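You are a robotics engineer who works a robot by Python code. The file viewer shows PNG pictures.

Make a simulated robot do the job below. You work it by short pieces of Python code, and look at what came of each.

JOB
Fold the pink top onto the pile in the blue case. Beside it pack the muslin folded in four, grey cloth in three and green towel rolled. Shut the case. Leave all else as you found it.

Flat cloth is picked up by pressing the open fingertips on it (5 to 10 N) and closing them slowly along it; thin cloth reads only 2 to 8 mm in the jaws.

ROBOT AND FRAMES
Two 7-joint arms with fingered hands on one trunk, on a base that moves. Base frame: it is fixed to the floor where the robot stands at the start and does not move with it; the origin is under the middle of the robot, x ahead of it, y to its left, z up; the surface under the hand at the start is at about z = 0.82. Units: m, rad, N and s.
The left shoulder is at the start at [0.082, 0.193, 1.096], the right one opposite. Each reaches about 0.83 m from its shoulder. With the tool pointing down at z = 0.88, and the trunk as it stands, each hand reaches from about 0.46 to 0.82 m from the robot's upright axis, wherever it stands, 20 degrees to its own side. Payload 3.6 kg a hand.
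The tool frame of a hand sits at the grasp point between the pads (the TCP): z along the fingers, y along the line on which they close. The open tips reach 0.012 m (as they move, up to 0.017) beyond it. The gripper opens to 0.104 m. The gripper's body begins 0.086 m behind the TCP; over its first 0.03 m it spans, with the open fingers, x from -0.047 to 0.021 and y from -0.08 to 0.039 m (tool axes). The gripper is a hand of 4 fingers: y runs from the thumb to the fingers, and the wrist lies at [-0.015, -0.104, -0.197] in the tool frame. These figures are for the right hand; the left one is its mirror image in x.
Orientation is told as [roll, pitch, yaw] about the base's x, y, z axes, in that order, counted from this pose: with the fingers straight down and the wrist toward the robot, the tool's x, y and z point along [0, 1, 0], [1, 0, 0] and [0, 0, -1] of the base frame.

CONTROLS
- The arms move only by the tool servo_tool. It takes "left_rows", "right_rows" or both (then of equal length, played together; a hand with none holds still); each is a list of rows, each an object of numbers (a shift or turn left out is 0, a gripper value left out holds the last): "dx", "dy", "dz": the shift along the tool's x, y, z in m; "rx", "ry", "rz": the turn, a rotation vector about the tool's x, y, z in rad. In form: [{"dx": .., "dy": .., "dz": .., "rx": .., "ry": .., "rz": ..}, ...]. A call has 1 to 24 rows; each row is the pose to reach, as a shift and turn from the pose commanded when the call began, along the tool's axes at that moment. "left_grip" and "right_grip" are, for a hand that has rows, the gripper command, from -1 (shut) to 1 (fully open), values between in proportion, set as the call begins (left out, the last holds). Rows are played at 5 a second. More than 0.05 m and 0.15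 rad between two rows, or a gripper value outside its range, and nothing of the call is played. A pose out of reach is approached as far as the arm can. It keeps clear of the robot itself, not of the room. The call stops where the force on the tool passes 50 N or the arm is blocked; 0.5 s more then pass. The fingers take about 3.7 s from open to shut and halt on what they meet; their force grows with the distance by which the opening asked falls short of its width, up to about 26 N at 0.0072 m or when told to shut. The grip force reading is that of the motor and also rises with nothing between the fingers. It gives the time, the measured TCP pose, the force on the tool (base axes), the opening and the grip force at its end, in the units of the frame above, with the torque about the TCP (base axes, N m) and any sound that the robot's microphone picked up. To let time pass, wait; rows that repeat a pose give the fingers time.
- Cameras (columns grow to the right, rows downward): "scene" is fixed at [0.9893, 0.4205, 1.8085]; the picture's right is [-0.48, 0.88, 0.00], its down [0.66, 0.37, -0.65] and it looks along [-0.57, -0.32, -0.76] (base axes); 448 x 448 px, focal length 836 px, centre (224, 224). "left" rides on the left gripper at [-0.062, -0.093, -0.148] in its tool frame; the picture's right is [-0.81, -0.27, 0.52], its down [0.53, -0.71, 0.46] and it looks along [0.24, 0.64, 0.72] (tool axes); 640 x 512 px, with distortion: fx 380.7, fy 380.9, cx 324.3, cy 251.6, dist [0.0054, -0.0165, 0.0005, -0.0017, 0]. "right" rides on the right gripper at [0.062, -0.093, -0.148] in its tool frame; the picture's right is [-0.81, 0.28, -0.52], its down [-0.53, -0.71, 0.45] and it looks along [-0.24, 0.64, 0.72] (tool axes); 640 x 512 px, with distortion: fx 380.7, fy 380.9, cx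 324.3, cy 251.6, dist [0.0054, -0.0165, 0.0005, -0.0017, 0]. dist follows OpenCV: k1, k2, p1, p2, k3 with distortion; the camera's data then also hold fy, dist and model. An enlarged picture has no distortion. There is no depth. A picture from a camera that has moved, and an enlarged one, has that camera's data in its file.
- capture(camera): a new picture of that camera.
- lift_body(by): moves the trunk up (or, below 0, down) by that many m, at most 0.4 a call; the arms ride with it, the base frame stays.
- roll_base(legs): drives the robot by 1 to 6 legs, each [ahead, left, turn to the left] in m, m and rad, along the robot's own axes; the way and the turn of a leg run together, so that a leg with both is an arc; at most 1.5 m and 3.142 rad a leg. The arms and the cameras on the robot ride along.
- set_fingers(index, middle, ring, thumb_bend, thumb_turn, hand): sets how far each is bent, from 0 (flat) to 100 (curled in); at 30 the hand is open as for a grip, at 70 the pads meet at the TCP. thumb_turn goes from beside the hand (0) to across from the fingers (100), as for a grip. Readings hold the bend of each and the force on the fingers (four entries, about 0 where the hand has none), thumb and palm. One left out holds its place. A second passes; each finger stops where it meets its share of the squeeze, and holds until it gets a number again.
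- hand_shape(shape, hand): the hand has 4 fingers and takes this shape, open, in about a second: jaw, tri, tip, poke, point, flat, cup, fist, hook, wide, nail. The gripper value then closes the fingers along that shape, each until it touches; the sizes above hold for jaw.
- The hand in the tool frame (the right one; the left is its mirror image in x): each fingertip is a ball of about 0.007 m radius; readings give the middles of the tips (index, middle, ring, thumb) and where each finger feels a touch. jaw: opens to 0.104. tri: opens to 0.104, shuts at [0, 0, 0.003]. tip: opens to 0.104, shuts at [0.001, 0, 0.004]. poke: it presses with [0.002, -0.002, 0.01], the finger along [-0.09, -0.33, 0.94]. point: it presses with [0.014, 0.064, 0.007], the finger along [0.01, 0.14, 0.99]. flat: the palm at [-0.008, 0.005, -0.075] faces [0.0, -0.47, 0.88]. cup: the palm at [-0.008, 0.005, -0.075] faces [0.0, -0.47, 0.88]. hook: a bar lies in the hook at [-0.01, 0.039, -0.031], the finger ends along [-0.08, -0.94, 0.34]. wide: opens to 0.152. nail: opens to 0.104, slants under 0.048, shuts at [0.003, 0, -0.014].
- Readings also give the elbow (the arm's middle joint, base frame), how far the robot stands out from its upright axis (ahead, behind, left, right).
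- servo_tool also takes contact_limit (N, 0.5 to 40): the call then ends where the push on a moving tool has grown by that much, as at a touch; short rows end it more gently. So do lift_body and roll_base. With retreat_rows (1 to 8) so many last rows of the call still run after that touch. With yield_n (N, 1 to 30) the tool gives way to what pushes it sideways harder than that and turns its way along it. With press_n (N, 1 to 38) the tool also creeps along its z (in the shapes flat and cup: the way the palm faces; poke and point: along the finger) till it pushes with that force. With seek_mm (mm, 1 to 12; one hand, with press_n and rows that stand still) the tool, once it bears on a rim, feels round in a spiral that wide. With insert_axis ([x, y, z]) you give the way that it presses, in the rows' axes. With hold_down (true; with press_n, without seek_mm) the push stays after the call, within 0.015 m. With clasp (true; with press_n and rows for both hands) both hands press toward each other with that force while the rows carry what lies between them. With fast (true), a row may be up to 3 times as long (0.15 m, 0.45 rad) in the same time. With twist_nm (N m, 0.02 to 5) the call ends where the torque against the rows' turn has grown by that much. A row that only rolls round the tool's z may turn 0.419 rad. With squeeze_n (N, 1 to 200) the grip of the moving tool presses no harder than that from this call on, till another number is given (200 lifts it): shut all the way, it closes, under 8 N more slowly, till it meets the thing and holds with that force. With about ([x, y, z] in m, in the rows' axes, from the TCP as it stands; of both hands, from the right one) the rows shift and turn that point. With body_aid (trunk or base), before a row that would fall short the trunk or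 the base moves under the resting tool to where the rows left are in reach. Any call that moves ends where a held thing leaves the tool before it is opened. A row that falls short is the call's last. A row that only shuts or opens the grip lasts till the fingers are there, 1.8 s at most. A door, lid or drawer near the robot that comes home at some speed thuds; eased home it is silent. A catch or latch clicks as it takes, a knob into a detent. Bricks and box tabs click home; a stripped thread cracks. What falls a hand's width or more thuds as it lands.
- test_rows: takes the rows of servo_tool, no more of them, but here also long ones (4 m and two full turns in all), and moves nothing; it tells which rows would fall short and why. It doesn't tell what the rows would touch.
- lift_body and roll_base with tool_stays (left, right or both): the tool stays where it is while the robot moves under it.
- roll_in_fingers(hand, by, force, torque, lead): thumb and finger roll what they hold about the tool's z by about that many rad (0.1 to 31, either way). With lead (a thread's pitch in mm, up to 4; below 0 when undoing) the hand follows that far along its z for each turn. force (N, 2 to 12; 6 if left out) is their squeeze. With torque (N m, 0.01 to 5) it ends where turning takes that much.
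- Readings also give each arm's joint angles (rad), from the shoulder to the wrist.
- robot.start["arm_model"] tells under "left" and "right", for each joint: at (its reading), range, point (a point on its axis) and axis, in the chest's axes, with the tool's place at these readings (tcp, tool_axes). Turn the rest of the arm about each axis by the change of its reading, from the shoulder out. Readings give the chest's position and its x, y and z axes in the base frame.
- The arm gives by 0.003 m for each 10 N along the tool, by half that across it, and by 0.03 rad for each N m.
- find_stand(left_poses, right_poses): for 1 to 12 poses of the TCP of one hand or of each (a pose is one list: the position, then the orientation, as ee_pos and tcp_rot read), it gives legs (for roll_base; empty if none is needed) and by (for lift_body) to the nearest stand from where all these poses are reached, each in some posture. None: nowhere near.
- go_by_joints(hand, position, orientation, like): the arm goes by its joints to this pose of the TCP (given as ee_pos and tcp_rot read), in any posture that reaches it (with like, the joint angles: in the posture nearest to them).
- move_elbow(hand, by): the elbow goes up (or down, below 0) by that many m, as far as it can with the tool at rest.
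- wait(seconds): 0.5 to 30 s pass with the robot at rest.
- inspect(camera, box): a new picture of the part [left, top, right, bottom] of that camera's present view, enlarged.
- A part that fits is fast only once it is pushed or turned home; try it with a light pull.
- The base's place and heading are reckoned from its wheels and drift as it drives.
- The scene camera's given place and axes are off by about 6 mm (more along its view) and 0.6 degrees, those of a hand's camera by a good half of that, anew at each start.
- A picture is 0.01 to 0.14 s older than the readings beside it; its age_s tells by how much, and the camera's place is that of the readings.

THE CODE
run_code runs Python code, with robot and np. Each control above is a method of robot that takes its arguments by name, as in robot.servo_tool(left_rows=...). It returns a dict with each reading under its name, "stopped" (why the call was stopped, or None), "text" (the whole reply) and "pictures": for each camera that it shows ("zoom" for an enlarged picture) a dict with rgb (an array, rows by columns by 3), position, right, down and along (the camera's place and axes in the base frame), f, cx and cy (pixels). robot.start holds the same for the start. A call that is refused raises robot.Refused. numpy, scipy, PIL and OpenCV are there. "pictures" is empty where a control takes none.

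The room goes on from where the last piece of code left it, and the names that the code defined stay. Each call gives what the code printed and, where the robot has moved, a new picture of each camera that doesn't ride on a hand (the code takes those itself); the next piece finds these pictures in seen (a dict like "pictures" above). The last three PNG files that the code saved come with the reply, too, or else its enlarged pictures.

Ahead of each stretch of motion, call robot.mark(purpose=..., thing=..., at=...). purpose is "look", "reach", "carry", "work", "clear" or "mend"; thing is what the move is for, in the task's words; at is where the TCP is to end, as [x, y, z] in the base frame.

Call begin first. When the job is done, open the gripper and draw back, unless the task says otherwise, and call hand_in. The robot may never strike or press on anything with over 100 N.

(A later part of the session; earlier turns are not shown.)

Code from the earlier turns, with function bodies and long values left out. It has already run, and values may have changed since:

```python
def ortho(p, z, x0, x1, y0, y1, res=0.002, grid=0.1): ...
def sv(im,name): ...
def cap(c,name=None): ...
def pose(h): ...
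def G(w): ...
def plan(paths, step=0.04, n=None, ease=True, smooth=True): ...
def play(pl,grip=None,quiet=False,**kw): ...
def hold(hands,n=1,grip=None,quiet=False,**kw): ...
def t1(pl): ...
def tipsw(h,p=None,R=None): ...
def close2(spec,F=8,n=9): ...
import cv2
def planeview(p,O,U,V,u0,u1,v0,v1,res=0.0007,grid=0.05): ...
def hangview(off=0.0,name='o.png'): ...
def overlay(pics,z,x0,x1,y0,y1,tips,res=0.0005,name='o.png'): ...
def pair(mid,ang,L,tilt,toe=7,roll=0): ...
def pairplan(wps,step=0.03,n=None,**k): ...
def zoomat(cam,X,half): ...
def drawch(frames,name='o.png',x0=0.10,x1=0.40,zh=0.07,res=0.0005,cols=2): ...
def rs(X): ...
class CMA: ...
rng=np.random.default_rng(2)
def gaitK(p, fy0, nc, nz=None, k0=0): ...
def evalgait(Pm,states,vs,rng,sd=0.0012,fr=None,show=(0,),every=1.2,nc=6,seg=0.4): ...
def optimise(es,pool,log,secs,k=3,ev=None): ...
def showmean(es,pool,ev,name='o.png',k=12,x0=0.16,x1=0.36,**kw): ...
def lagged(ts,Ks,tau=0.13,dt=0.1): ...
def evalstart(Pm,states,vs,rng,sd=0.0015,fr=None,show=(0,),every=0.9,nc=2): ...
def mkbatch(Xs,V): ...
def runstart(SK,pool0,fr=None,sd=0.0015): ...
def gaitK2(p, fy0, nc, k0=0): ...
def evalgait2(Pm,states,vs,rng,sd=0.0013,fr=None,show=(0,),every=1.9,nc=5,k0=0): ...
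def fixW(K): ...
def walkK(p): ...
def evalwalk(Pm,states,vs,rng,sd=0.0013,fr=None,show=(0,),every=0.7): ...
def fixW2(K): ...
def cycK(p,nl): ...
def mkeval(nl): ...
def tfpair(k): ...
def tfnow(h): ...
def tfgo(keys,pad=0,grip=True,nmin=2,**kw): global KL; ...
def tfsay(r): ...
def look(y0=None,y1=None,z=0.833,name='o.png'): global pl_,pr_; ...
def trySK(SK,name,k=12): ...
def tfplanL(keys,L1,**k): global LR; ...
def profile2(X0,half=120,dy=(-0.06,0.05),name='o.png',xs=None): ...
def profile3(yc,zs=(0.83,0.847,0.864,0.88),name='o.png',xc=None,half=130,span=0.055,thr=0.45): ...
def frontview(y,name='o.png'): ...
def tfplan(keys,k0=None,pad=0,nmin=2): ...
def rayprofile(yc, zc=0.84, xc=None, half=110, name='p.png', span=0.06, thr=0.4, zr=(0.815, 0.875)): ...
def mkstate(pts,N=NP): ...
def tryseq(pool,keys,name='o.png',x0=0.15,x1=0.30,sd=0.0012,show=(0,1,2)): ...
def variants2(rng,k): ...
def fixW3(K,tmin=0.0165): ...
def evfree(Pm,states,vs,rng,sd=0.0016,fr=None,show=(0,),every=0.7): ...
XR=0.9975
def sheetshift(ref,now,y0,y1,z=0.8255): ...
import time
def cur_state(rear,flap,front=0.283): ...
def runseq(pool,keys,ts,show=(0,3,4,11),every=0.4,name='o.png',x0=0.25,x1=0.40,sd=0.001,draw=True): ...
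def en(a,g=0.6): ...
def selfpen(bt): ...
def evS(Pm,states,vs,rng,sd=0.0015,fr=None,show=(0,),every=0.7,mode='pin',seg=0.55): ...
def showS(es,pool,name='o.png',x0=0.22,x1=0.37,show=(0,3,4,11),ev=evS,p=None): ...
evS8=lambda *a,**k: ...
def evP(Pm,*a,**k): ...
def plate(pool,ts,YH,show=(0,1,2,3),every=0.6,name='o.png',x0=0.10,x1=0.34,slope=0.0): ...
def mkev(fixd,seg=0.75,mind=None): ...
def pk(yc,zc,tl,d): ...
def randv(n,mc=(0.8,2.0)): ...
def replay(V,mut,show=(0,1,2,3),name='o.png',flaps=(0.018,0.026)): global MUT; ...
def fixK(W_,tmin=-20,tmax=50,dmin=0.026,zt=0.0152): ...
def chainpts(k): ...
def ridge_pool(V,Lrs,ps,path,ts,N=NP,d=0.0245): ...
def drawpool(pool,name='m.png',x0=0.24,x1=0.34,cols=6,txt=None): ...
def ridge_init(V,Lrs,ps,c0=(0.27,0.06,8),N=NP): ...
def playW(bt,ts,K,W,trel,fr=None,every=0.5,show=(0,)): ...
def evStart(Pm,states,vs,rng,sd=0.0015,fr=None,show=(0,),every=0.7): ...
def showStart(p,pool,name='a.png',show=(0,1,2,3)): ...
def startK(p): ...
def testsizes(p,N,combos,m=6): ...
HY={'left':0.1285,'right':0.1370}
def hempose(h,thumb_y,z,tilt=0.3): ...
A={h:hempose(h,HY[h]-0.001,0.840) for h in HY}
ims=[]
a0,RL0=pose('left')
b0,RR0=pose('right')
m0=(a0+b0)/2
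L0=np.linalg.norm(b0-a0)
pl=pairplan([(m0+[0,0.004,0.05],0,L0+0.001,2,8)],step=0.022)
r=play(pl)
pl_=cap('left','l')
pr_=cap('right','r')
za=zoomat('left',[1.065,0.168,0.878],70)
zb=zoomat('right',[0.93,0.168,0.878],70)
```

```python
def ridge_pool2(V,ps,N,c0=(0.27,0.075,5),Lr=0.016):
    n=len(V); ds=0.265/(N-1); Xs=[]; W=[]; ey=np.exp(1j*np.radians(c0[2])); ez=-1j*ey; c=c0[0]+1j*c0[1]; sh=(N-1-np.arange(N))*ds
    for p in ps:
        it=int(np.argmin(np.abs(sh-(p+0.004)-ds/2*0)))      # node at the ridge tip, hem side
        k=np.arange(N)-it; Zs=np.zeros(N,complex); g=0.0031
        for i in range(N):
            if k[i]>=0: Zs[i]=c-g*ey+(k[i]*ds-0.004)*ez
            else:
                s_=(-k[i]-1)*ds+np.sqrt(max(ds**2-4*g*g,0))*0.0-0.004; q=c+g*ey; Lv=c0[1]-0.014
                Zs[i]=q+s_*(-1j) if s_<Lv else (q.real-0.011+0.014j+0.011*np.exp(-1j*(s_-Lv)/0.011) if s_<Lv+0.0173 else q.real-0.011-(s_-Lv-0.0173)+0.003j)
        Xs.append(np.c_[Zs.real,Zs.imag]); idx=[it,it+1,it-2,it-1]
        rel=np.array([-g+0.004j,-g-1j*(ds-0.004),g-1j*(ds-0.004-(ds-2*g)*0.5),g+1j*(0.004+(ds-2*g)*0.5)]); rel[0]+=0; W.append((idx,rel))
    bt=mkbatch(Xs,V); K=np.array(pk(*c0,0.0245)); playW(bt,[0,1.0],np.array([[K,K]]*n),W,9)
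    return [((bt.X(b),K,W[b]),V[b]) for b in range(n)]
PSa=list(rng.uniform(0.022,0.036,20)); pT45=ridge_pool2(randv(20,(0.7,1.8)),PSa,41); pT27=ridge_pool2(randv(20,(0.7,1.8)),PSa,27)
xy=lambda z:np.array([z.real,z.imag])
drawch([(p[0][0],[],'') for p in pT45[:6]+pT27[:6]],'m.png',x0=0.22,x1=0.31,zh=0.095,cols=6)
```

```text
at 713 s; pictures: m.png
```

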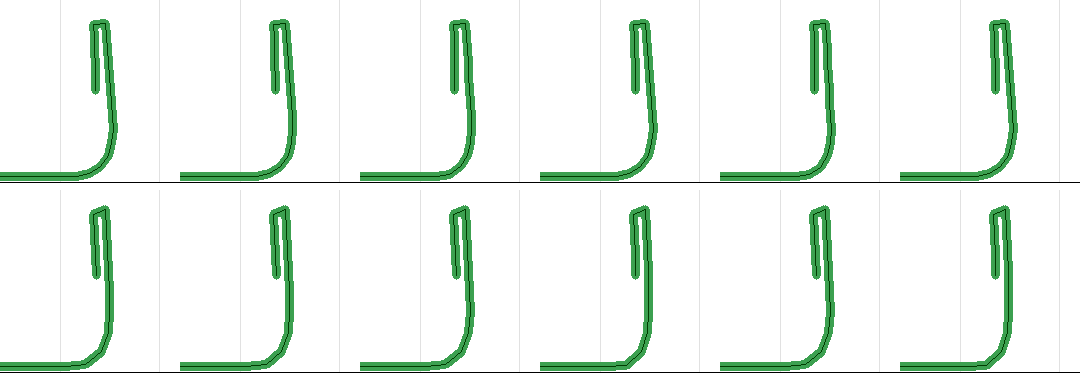

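```python
def startK(p):
    p=np.array(p); A=[]; pen=0
    for y,z,tl in p[:6].reshape(2,3):
        t2=np.clip(tl,-15,50); k=np.array(pk(y,z,t2,0.0245)); up=max(0,0.0160-k[1],0.008-k[3]); k[[1,3]]+=up; A.append(k); pen+=up+abs(t2-tl)*2e-4
    Bk=[]; dp=0.0245
    for i,(fy,fz,tz,d0) in enumerate(p[6:].reshape(-1,4)):
        d=np.clip(d0,max(0.034,dp-0.02),dp+(0.014 if i==0 else 0.02)); dp=d
        f2=np.clip(fz,0.0078,0.05); t2=np.clip(np.clip(tz,f2-d*0.65,f2+d*0.33),0.0160,0.06); pen+=abs(f2-fz)+abs(t2-tz)+abs(d-d0); Bk.append([fy-np.sqrt(d*d-(t2-f2)**2),t2,fy,f2])
    return np.vstack([A,Bk]),pen
def optimise2(es,pools,log,secs,k,ev):
    t0=time.time()
    while time.time()-t0<secs:
        Pm=es.ask(); f=0
        for pool in pools:
            ids=rng.choice(len(pool),k,replace=False)
            with np.errstate(all='ignore'): sc,Mx,_,_=ev(Pm,[pool[i][0] for i in ids],[pool[i][1] for i in ids],rng)
            f=f+np.nan_to_num(sc,nan=-5).clip(-1,None).mean(1)/len(pools)
        es.tell(f); log.append((round(float(np.median(f)),2),round(float(f.max()),2)))
    print(es.g,round(es.sig,2),log[-6:])
sg=[0.006,0.004,12,0.006,0.004,12]+[0.004,0.003,0.003,0.004]*4
xA=[0.30,0.045,-10, 0.33,0.020,-12, 0.338,0.008,0.020,0.038, 0.332,0.008,0.018,0.045, 0.315,0.014,0.018,0.055, 0.29,0.028,0.018,0.06]
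xB=[0.31,0.040,0, 0.312,0.030,20, 0.330,0.012,0.018,0.038, 0.326,0.008,0.017,0.052, 0.308,0.016,0.017,0.056, 0.285,0.028,0.018,0.06]
esA=CMA(xA,sg,20,3); esB=CMA(xB,sg,20,4); lgA=[]; lgB=[]
optimise2(esA,[pT45,pT27],lgA,140,3,evStart); optimise2(esB,[pT45,pT27],lgB,140,3,evStart)
```

```text
19 0.74 [(3.25, 3.34), (3.01, 3.3), (3.07, 3.23), (3.29, 3.35), (3.16, 3.24), (3.25, 3.34)]
19 1.03 [(3.24, 3.38), (3.16, 3.29), (3.38, 3.5), (3.12, 3.27), (3.17, 3.28), (2.97, 3.42)]
at 713 s; pictures: none, as the robot has not moved
```

```python
optimise2(esA,[pT45,pT27],lgA,135,3,evStart); optimise2(esB,[pT45,pT27],lgB,135,3,evStart)
def showStart2(p,name):
    F=[]; print(np.round(p[:6],4)); print(np.round(startK(p)[0],4))
    for pool in (pT45,pT27):
        fr={}; sc,Mx,bt,Ks=evStart([p],[q[0] for q in pool],[q[1] for q in pool],rng,fr=fr,show=(0,1),every=0.4); F+=[fr[0],fr[1]]
        print('N',np.round(Mx[:,0],2)); print('pot',np.round(Mx[:,1],2))
    drawch([f[i] for i in range(2,len(F[0])-1) for f in F],name,x0=0.22,x1=0.37,zh=0.05,cols=4,res=0.0005)
showStart2(esA.mean(),'a.png'); showStart2(esB.mean(),'b.png')
```

```text
37 0.63 [(3.21, 3.28), (3.07, 3.16), (2.98, 3.34), (3.25, 3.31), (3.3, 3.43), (3.0, 3.1)]
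37 0.75 [(3.1, 3.21), (3.24, 3.29), (3.05, 3.33), (3.19, 3.29), (3.19, 3.28), (3.32, 3.43)]
[  0.3002   0.0362 -37.0273   0.3364   0.0277 -23.851 ]
[[0.2883 0.0394 0.312  0.033 ]
 [0.3246 0.0309 0.3482 0.0245]
 [0.2963 0.0209 0.331  0.0146]
 [0.2842 0.0227 0.3313 0.0082]
 [0.2685 0.0189 0.3202 0.0078]
 [0.2411 0.016  0.2921 0.0252]]
N [1.07 1.07 1.07 1.07 1.07 1.06 1.13 1.16 1.15 0.91 1.06 1.06 1.07 1.22 1.11 1.05 1.05 1.07 1.07 1.07]
pot [2.43 2.42 2.44 2.44 2.45 2.44 2.73 2.88 2.76 2.15 2.43 2.18 2.4  2.9  2.68 2.18 2.41 2.45 2.73 2.44]
N [1.07 1.05 1.05 1.07 1.06 1.06 1.06 1.06 1.07 0.62 1.07 0.98 1.05 1.06 1.07 0.62 1.07 1.07 1.03 1.06]
pot [2.46 2.51 2.46 2.52 2.48 2.43 2.46 2.51 2.45 2.08 2.45 2.05 2.38 2.43 2.42 2.15 2.44 2.43 2.29 2.5 ]
[  0.3115   0.0486 -25.6138   0.3252   0.0272 -22.1198]
[[0.2997 0.0518 0.3234 0.0455]
 [0.3133 0.0304 0.337  0.0241]
 [0.2863 0.0215 0.3223 0.0115]
 [0.2845 0.0208 0.3295 0.0078]
 [0.2586 0.0174 0.3195 0.0098]
 [0.2341 0.0308 0.2918 0.0244]]
N [1.06 1.1  1.09 1.11 1.1  1.08 1.39 1.17 1.29 0.99 1.1  1.02 1.09 1.37 1.15 1.07 0.89 1.1  1.43 1.1 ]
pot [2.34 2.38 2.46 2.43 2.44 2.43 2.99 2.89 2.89 2.15 2.43 2.13 2.46 3.07 2.59 2.16 2.31 2.47 2.84 2.44]
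N [1.13 1.09 1.08 1.08 1.09 1.06 0.63 1.1  1.09 0.62 1.07 0.42 1.06 1.06 1.1  0.62 1.07 1.08 1.06 1.07]
pot [2.42 2.4  2.39 2.33 2.38 2.45 2.3  2.39 2.4  2.1  2.46 1.64 2.44 2.49 2.38 2.06 2.45 2.42 2.44 2.51]
at 713 s; pictures: a.png, b.png
```

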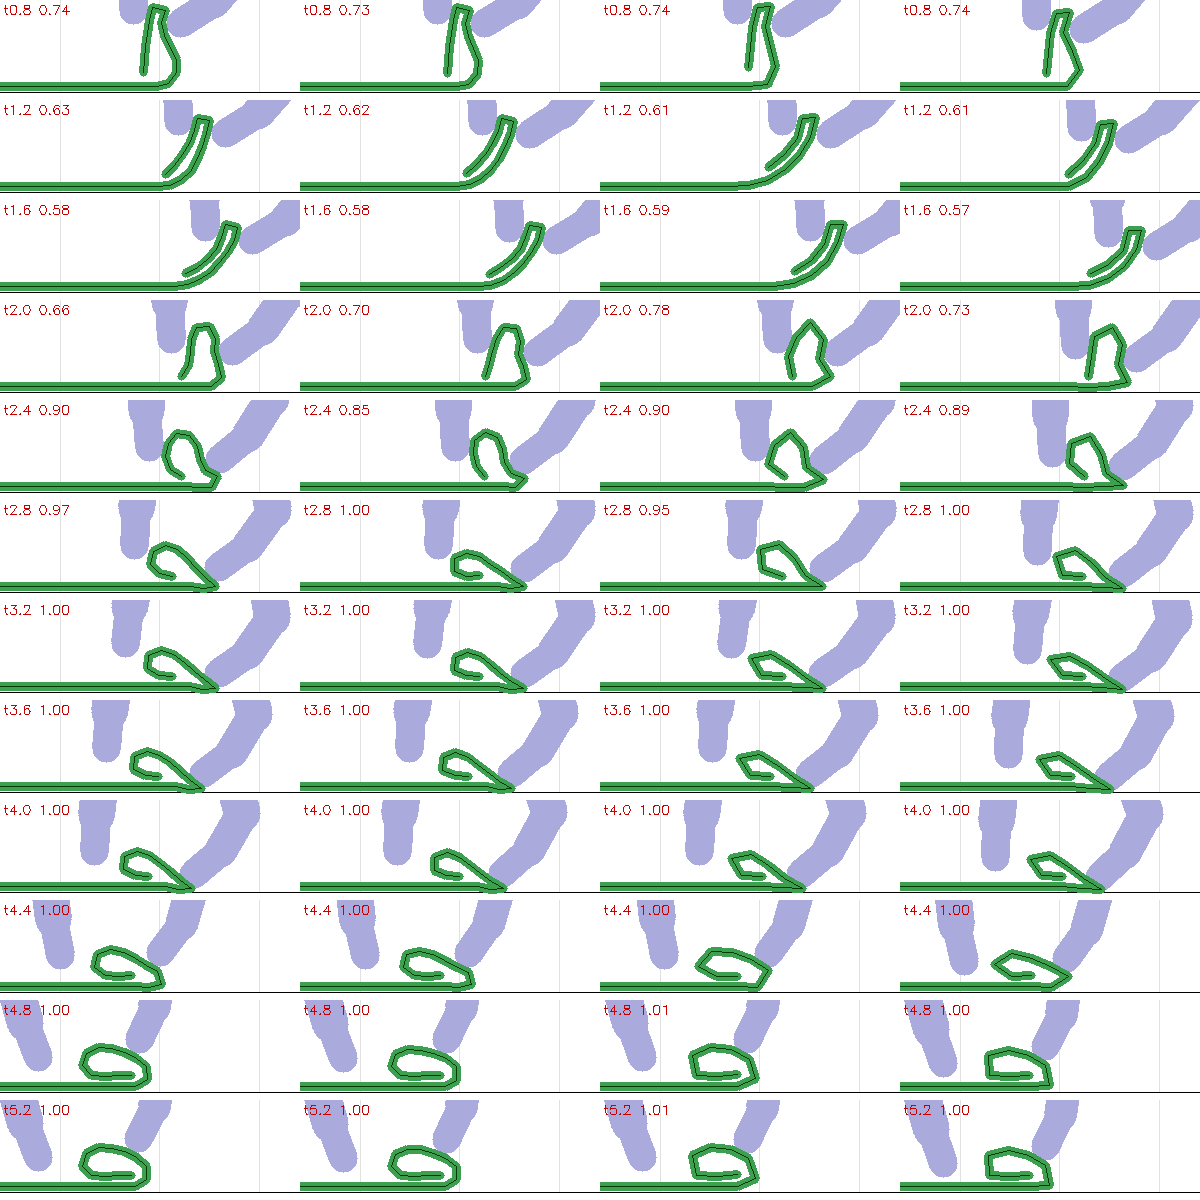

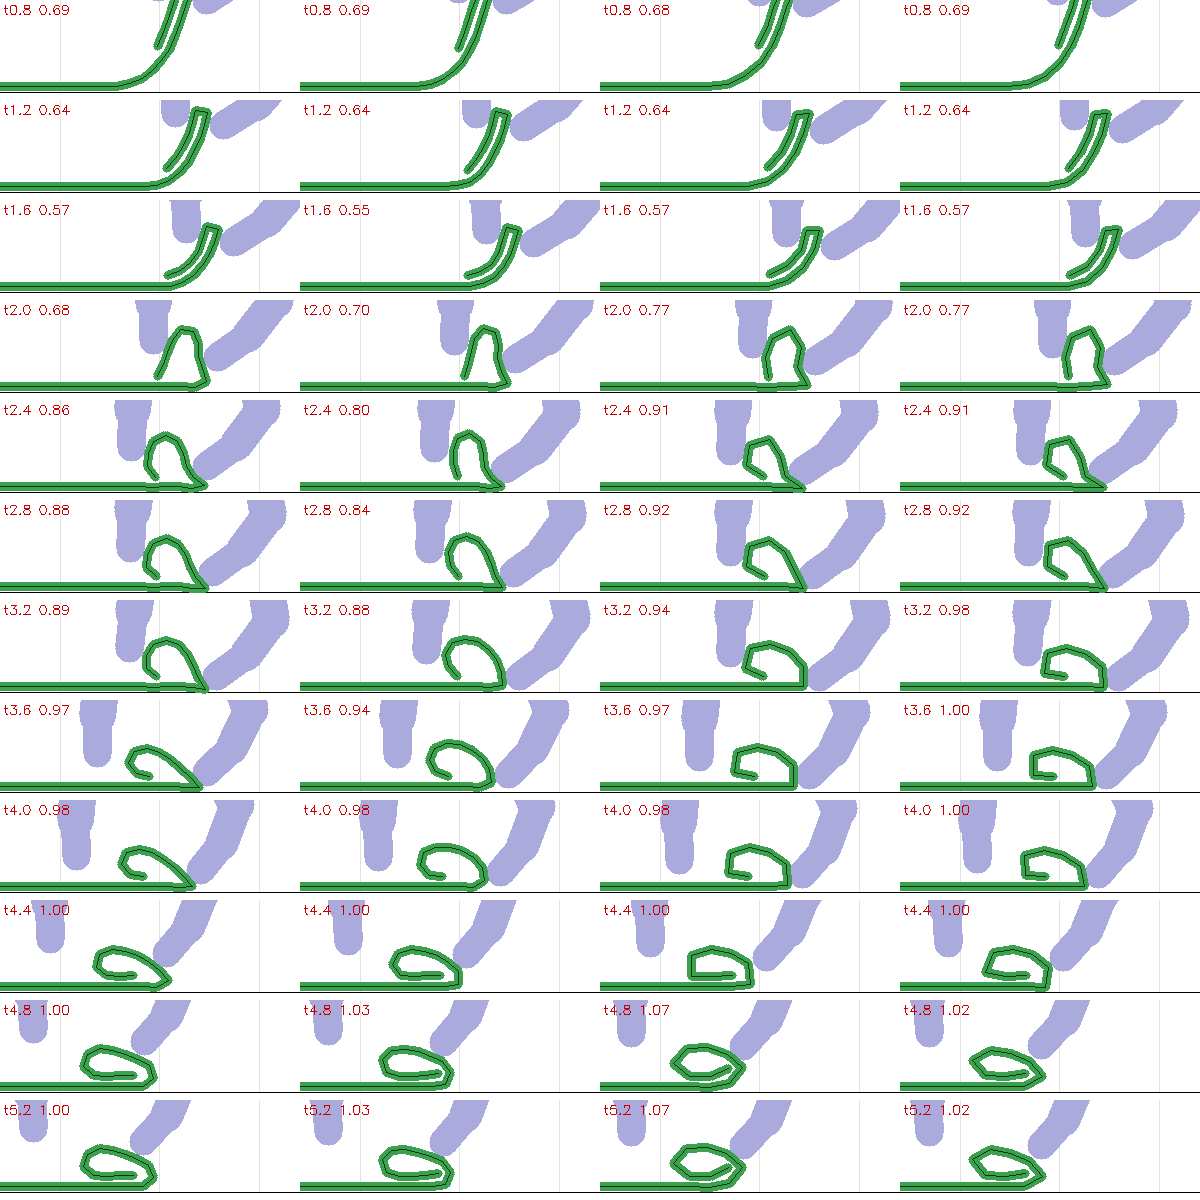

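```python
sv(np.vstack([planeview(p,np.array([XR,0.146,0.82]),[1,0,0],[0,0,1],-0.15,0.15,0.0,0.09,res=0.0003,grid=0.01) for p in (pl_,pr_)]),'c.png')
for i,xc in enumerate((0.965,1.03)):
    pts=rayprofile(0.160,zc=0.868,xc=xc,half=130,span=0.06,name='p%d.png'%i)
```

```text
at 713 s; pictures: c.png, p0.png, p1.png
```

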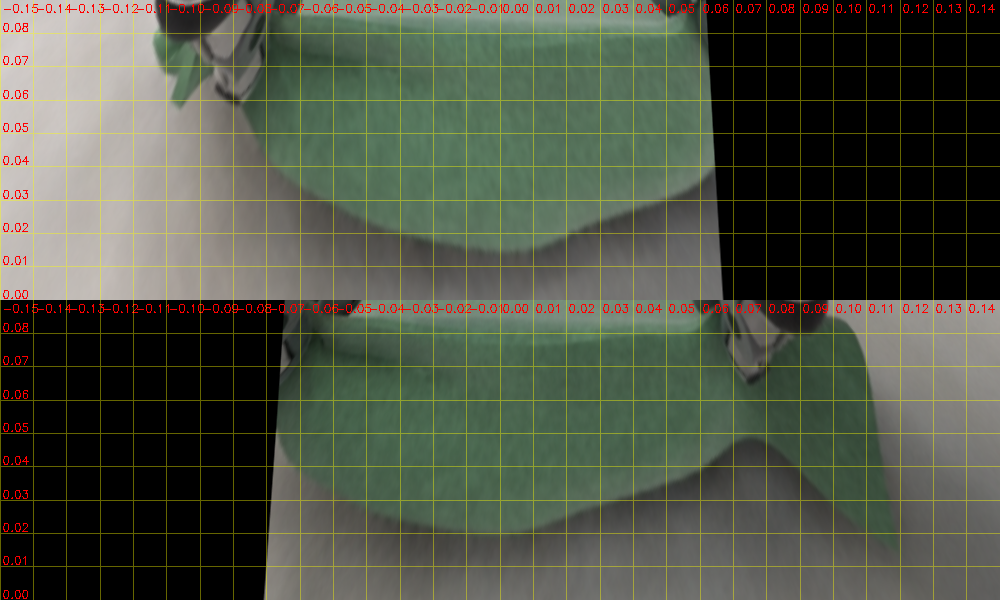

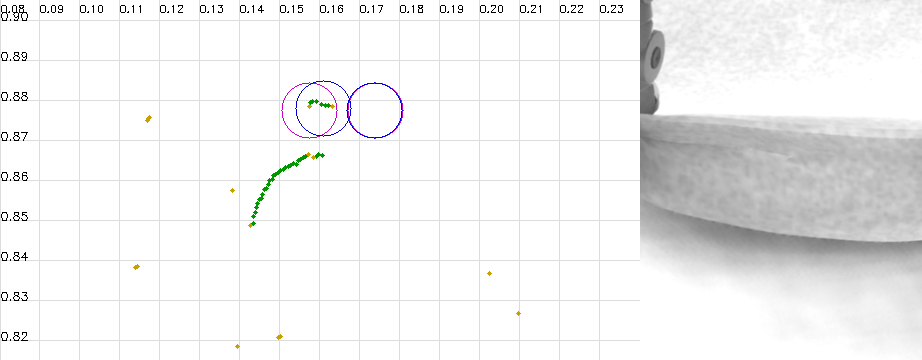

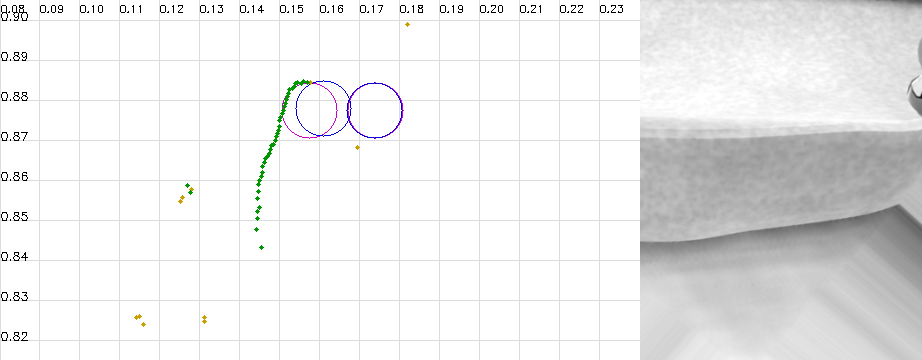

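```python
robot.mark(purpose='mend',thing='green towel',at=[0.915,0.15,0.838])
L1=0.1656
pl=pairplan([([XR,0.182,0.864],0,L1,0,8),([XR,0.192,0.848],0,L1,0,8),([XR,0.176,0.840],0,L1,0,8),([XR,0.156,0.8375],0,L1,0,8)],step=0.014); print(t1(pl),len(pl['left']))
r=play(pl,quiet=True)
pl=pairplan([([XR,0.156,0.8385],0,L1,0,8),([XR,0.155,0.840],0,L1,0,8),([XR,0.154,0.843],0,L1,0,8),([XR,0.152,0.846],0,L1,0,8),([XR,0.150,0.848],0,L1,0,8),([XR,0.149,0.848],0,L1,0,8)],step=0.014)
r=play(pl,grip={'left':G(0.027),'right':G(0.027)},quiet=True); tfsay(r)
pl_=cap('left','l'); pr_=cap('right','r')
overlay([pl_,pr_],0.826,0.85,1.15,0.07,0.30,[tipsw('left'),tipsw('right')],res=0.0005)
pts=rayprofile(0.16,zc=0.83,half=130,span=0.06,name='p.png')
```

```text
['every row is in reach'] 7
t=715.6 stop=None
  left [0.1256 0.0227 0.1699 0.0213] tilt -1 F [-0.1, -0.1, -0.1] w 0.0284 gf 0.1
  right [0.1281 0.0218 0.1704 0.0208] tilt -0 F [0.7, 0.5, 0.4] w 0.0293 gf 0.0
at 716 s; pictures: scene, r.png, o.png, p.png
```

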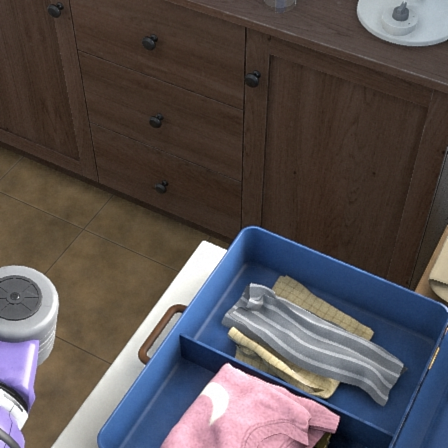

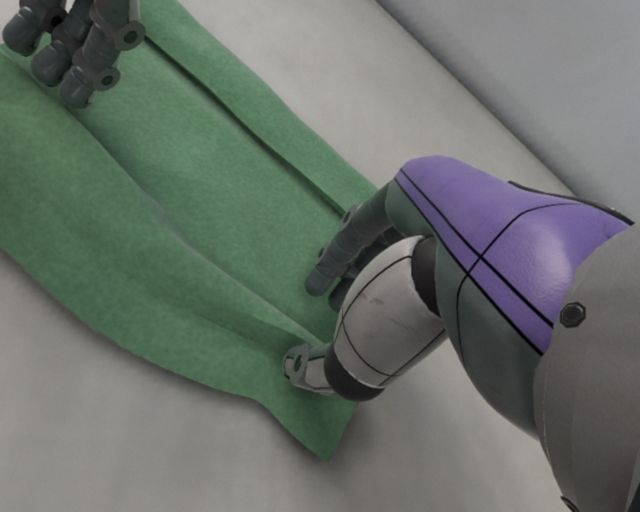

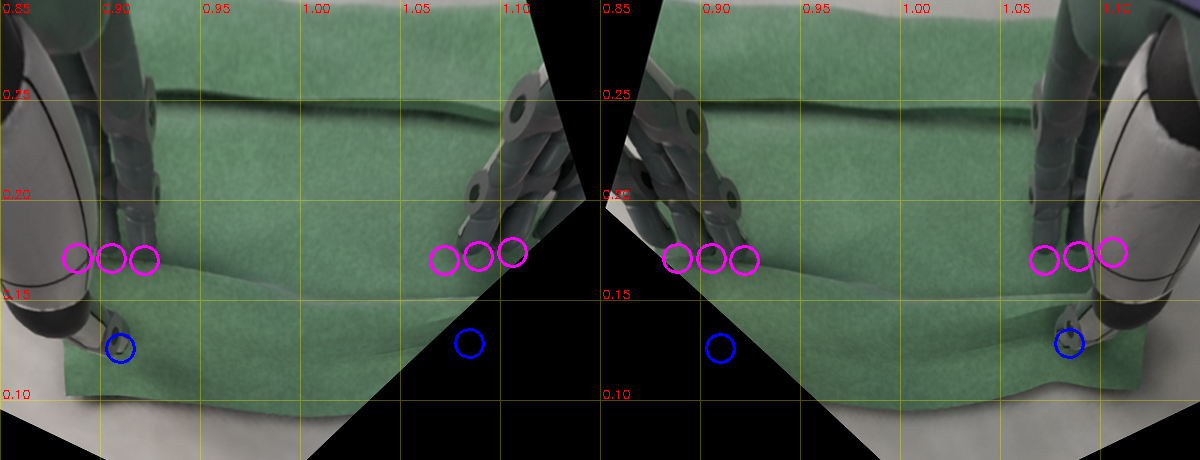

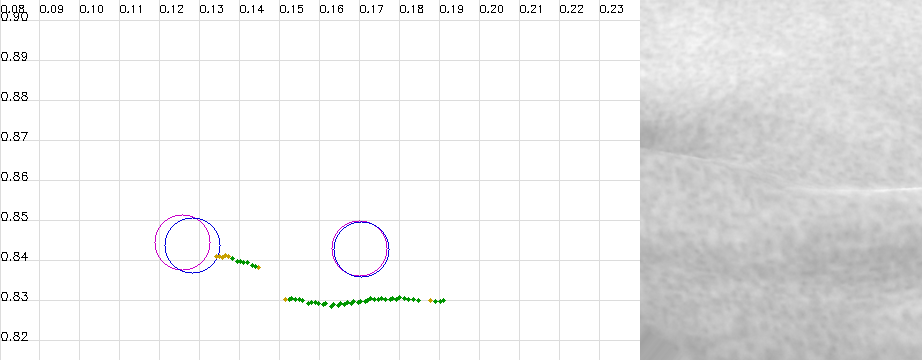

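```python
pl=pairplan([([XR,0.143,0.857],0,L1,0,8),([XR,0.126,0.856],0,L1,0,8)],step=0.014); print(t1(pl))
r=play(pl,quiet=True); tfsay(r)
pl_=cap('left','l'); pr_=cap('right','r')
overlay([pl_,pr_],0.826,0.85,1.15,0.05,0.28,[tipsw('left'),tipsw('right')],res=0.0005)
sv(np.hstack([en(pl_['rgb'],0.8),en(pr_['rgb'],0.8)]),'raw.png')
pts=rayprofile(0.14,zc=0.83,half=130,span=0.06,name='p.png')
```

```text
['every row is in reach']
t=716.7 stop=None
  left [0.1052 0.0313 0.1468 0.0308] tilt 0 F [-0.4, 0.1, 0.2] w 0.0288 gf 0.0
  right [0.1052 0.032  0.1457 0.0301] tilt -0 F [0.5, 0.3, 0.5] w 0.0277 gf 0.1
at 717 s; pictures: scene, o.png, raw.png, p.png
```

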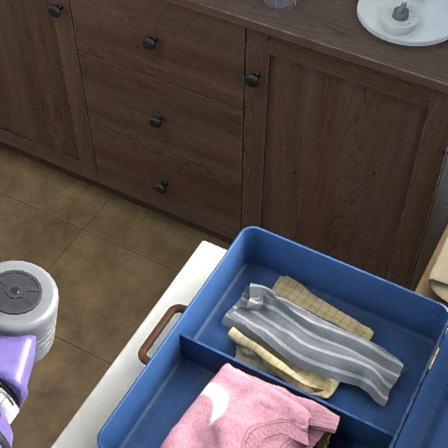

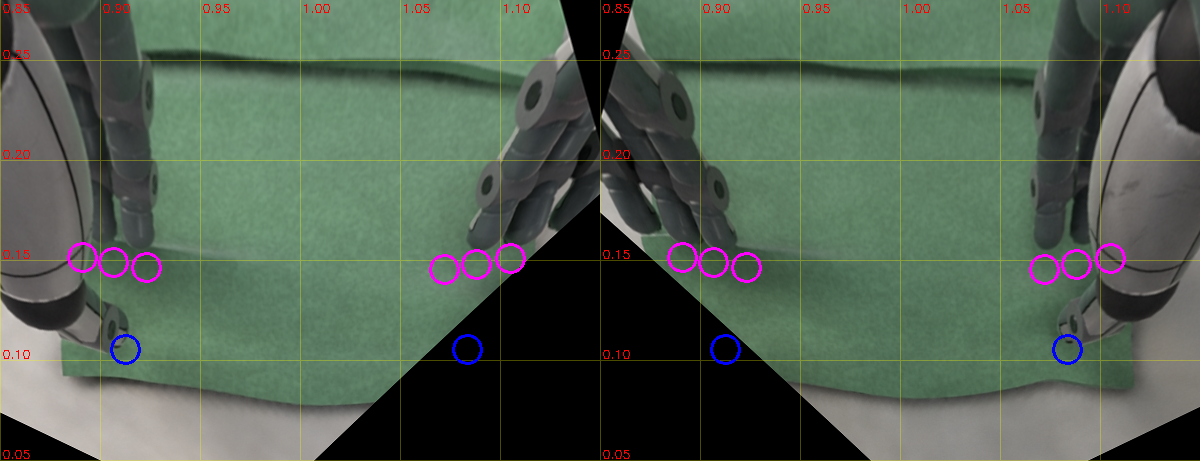

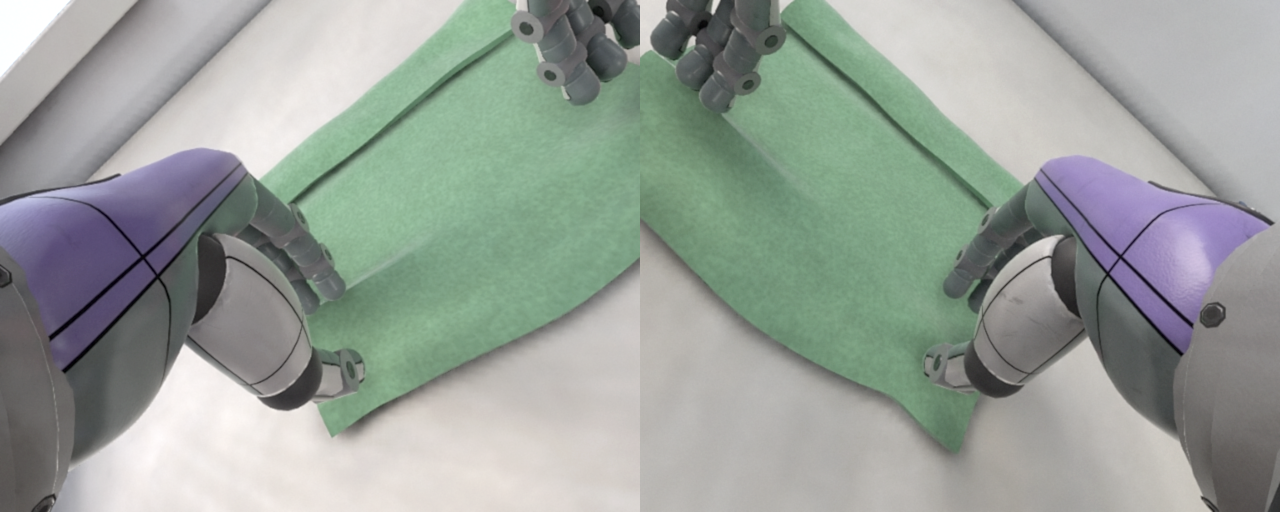

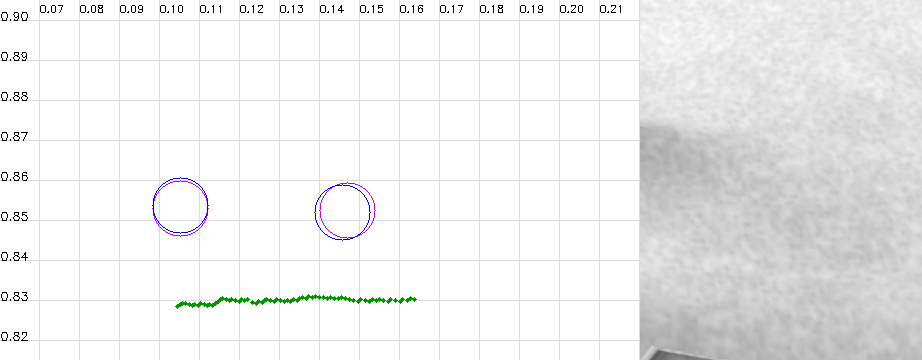

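```python
A=pair([XR,0.115,0.8375],0,0.166,0,8); A=[(A[0][0]+[0,0.001,0],A[0][1]),(A[1][0]+[0,-0.0015,0],A[1][1])]
pl={h:[(a[0]+[0,0.003,0.008],a[1]),a,(a[0]-[0,0,0.003],a[1])] for h,a in zip(('left','right'),A)}; print(t1(pl))
robot.mark(purpose='reach',thing='green towel',at=[0.9145,0.116,0.833])
r=play(pl,quiet=True)
r=hold(['left','right'],n=4,press_n=8,quiet=True); tfsay(r)
robot.mark(purpose='work',thing='green towel',at=[0.9145,0.12,0.885])
r=close2({'left':0.0,'right':0.0},F=8,n=7); tfsay(r)
a0,RL0=pose('left'); b0,RR0=pose('right'); m0=(a0+b0)/2; L0=np.linalg.norm(b0-a0); print(m0,L0)
pl=pairplan([(m0+[0,0.008,0.05],0,L0+0.002,2,8)],step=0.022); print(t1(pl))
r=play(pl)
pl_=cap('left','l'); pr_=cap('right','r'); sv(np.hstack([en(pl_['rgb'],0.8),en(pr_['rgb'],0.8)]),'raw.png')
sv(np.vstack([planeview(p,np.array([XR,m0[1]-0.008,0.82]),[1,0,0],[0,0,1],-0.15,0.15,0.0,0.09,res=0.0003,grid=0.01) for p in (pl_,pr_)]),'c.png')
pts=rayprofile(m0[1],zc=0.868,half=130,span=0.06,name='p.png')
```

```text
['every row is in reach']
t=718.8 stop=None
  left [0.0988 0.0097 0.1315 0.0092] tilt 0 F [-0.7, 1.1, 8.5] w 0.0233 gf 0.5
  right [0.0927 0.0097 0.1333 0.0081] tilt 0 F [0.9, -0.3, 7.8] w 0.0255 gf 0.0
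t=722.1 stop=None
 left pos=[0.9147 0.1154 0.8338] rot=[ 0.  -0.2 81.6] F=[1.3, -1.0, 9.7] w=0.0018 gf=26.1 ff=[0.1, 0.1, 0.0, 0.1, 0.0, 0.0]
 right pos=[1.0796 0.1132 0.8346] rot=[-0.1 -0.1 98. ] F=[-0.7, -0.7, 7.5] w=0.0000 gf=26.5 ff=[0.0, 0.1, 0.0, 0.0, 0.0, 0.0]
t=722.1 stop=None
  left [0.1102 0.0106 0.1222 0.0086] tilt 0 F [1.3, -1.0, 9.7] w 0.0018 gf 26.1
  right [0.1024 0.0084 0.1178 0.0082] tilt 0 F [-0.7, -0.7, 7.5] w 0.0000 gf 26.5
[0.9971 0.1143 0.8342] 0.1649166152939114
['every row is in reach']
t=723.6 stop=None
 left pos=[0.9138 0.123  0.8796] rot=[ 0.3 -1.6 82.1] F=[0.5, 0.1, -0.3] w=0.0000 gf=25.7 ff=[0.0, 0.1, 0.1, 0.1, 0.1, 0.0]
 right pos=[1.0811 0.1232 0.8804] rot=[-0.3 -1.3 98. ] F=[-0.8, 0.5, 0.6] w=0.0000 gf=26.1 ff=[0.1, 0.0, 0.1, 0.1, 0.0, 0.1]
  !! left off by 0.005
at 724 s; pictures: scene, raw.png, c.png, p.png
```

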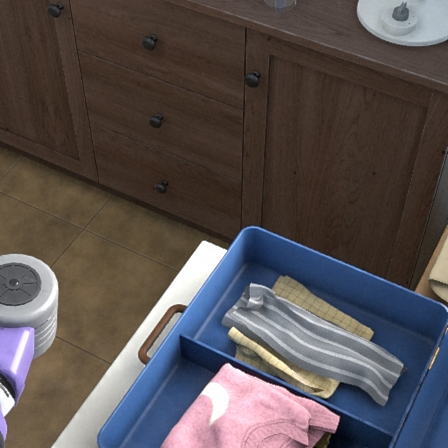

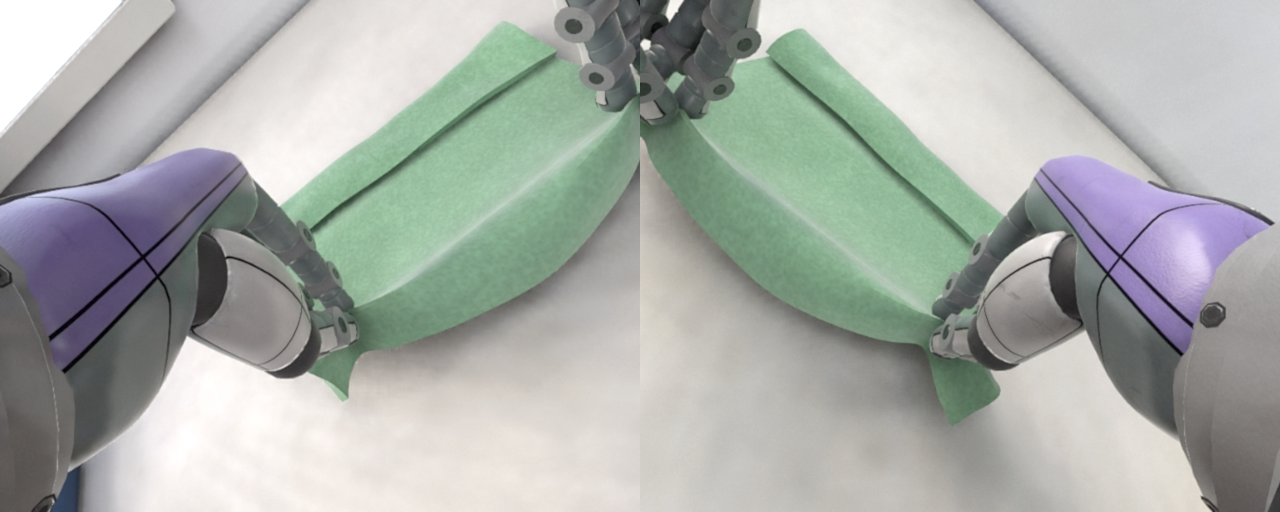

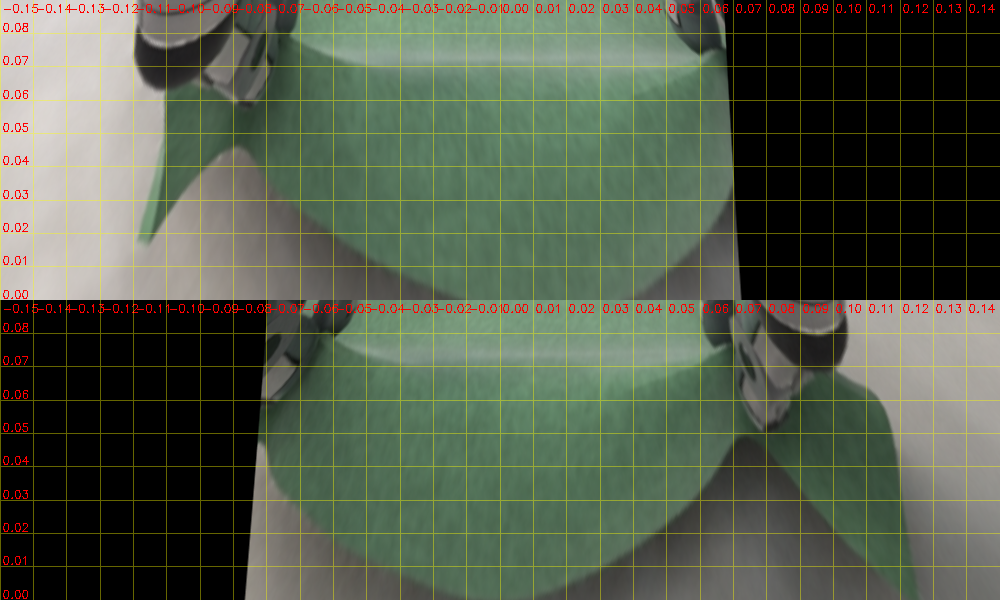

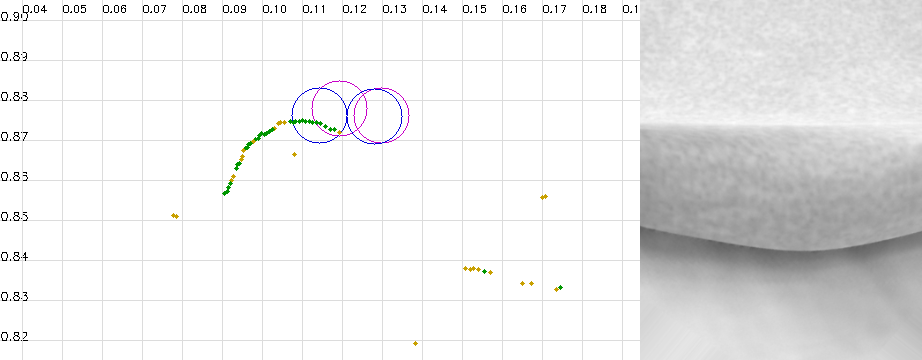

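```python
LL=LR=0.168
for y in (0.34,0.36,0.38,0.40):
    for tl in (-15,-8,0):
        A=pair([XR,y,0.846],0,LL,tl,8); pl=plan({'left':[A[0]],'right':[A[1]]},step=0.04); tt=t1(pl); print(y,tl,tt[0][:60] if tt!=['every row is in reach'] else 'ok',end=' | ')
    print()
pl=pairplan([([XR,0.135,0.98],0,LL,5,8),([XR,0.135,1.088],0,LL,6,8)],step=0.03); print(t1(pl))
robot.mark(purpose='work',thing='green towel',at=[0.9135,0.135,1.088])
r=play(pl)
time.sleep(1.0)
pl_=cap('left','l'); pr_=cap('right','r'); hangview(); sv(np.hstack([en(pl_['rgb'],0.8),en(pr_['rgb'],0.8)]),'raw.png')
```

```text
0.34 -15 ok | 0.34 -8 ok | 0.34 0 ok | 
0.36 -15 left hand would fall short: row 7 (row 7: the arm is stretch | 0.36 -8 ok | 0.36 0 ok | 
0.38 -15 left hand would fall short: row 7, 8 (row 7: the arm is stre | 0.38 -8 ok | 0.38 0 ok | 
0.4 -15 left hand would fall short: row 7, 8 (row 7: the arm is stre | 0.4 -8 left hand would fall short: row 8 (row 8: the arm is stretch | 0.4 0 ok | 
['every row is in reach']
t=725.6 stop=None
 left pos=[0.9142 0.1335 1.088 ] rot=[ 1.  -6.3 81.9] F=[0.8, 0.0, -0.3] w=0.0000 gf=25.8 ff=[0.0, 0.0, 0.0, 0.1, 0.1, 0.1]
 right pos=[1.0814 0.1328 1.0883] rot=[-0.9 -6.1 98.3] F=[-0.6, 0.5, 0.2] w=0.0000 gf=25.8 ff=[0.0, 0.0, 0.1, 0.0, 0.1, 0.1]
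at 727 s; pictures: scene, r.png, o.png, raw.png
```

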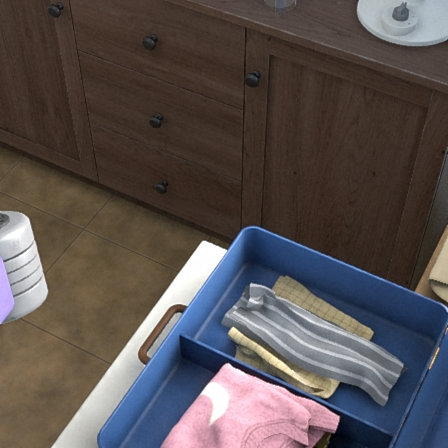

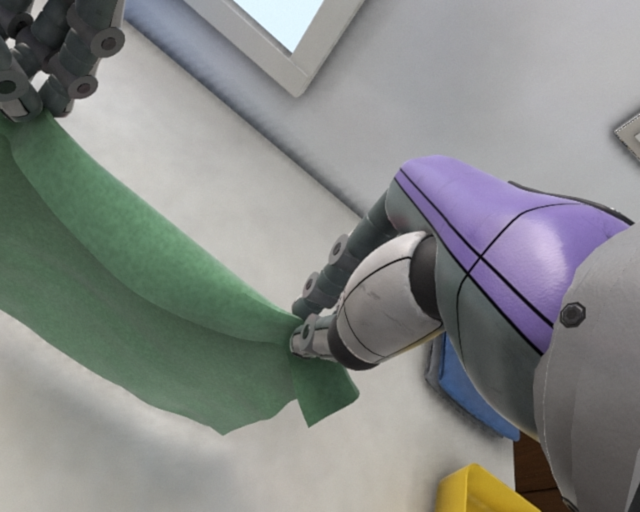

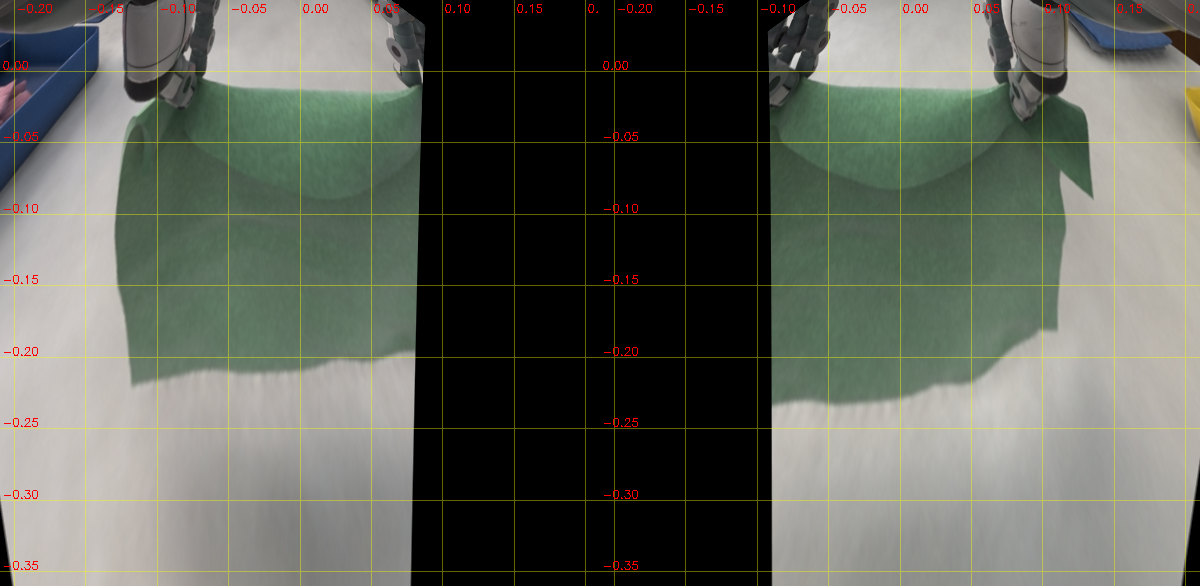

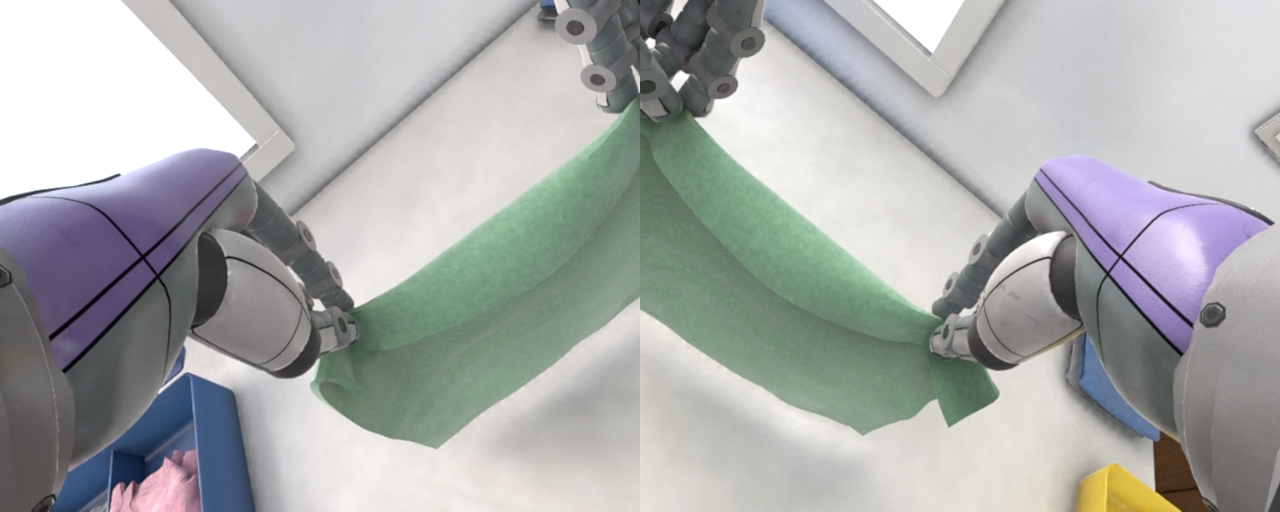

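```python
_mk0=mkbatch
def mkbatch(Xs,V):
    bt=_mk0(Xs,V)
    if bt.N==39:
        j=np.arange(1,bt.N-1); hinge=((bt.N-1-j)%2==0); bt.B=bt.B*np.where(hinge,0.55,4.0)[None,:]
    return bt
PSb=[(0.017,0.024,0.031,0.024)[i%4] for i in range(20)]
pU39=ridge_pool2(randv(20,(0.7,1.8)),PSb,39); pU41=ridge_pool2(randv(20,(0.7,1.8)),[(0.016,0.022,0.029,0.029)[i%4] for i in range(20)],41)
pT27,pT45=pU39,pU41
showStart2(esB.mean(),'b.png')
m_=esB.mean().copy(); m_[2]=m_[5]=-12; esC=CMA(m_,np.array(sg)*0.7,20,5); lgC=[]
optimise2(esC,[pU41,pU39],lgC,270,3,evStart)
```

```text
[  0.3115   0.0486 -25.6138   0.3252   0.0272 -22.1198]
[[0.2997 0.0518 0.3234 0.0455]
 [0.3133 0.0304 0.337  0.0241]
 [0.2863 0.0215 0.3223 0.0115]
 [0.2845 0.0208 0.3295 0.0078]
 [0.2586 0.0174 0.3195 0.0098]
 [0.2341 0.0308 0.2918 0.0244]]
N [1.01 1.04 1.08 1.07 0.63 1.09 1.09 1.09 0.62 1.08 1.11 1.09 1.08 1.11 1.09 1.09 1.03 1.1  1.1  1.09]
pot [3.03 2.5  2.44 2.45 2.26 2.6  2.46 2.43 1.7  2.73 2.43 2.44 3.12 2.69 2.45 2.46 2.67 2.62 2.43 2.43]
N [1.01 1.18 0.37 1.07 0.37 1.09 0.62 1.05 1.01 1.05 0.63 1.11 0.37 1.05 0.62 1.06 1.11 1.1  0.63 1.11]
pot [2.95 2.73 1.31 2.58 1.62 2.63 2.15 2.61 2.89 2.65 2.31 2.62 1.62 2.62 2.31 2.63 2.69 2.58 2.31 2.64]
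31 0.89 [(3.31, 3.43), (3.47, 3.62), (3.08, 3.36), (3.3, 3.55), (3.34, 3.49), (3.14, 3.32)]
at 727 s; pictures: b.png
```

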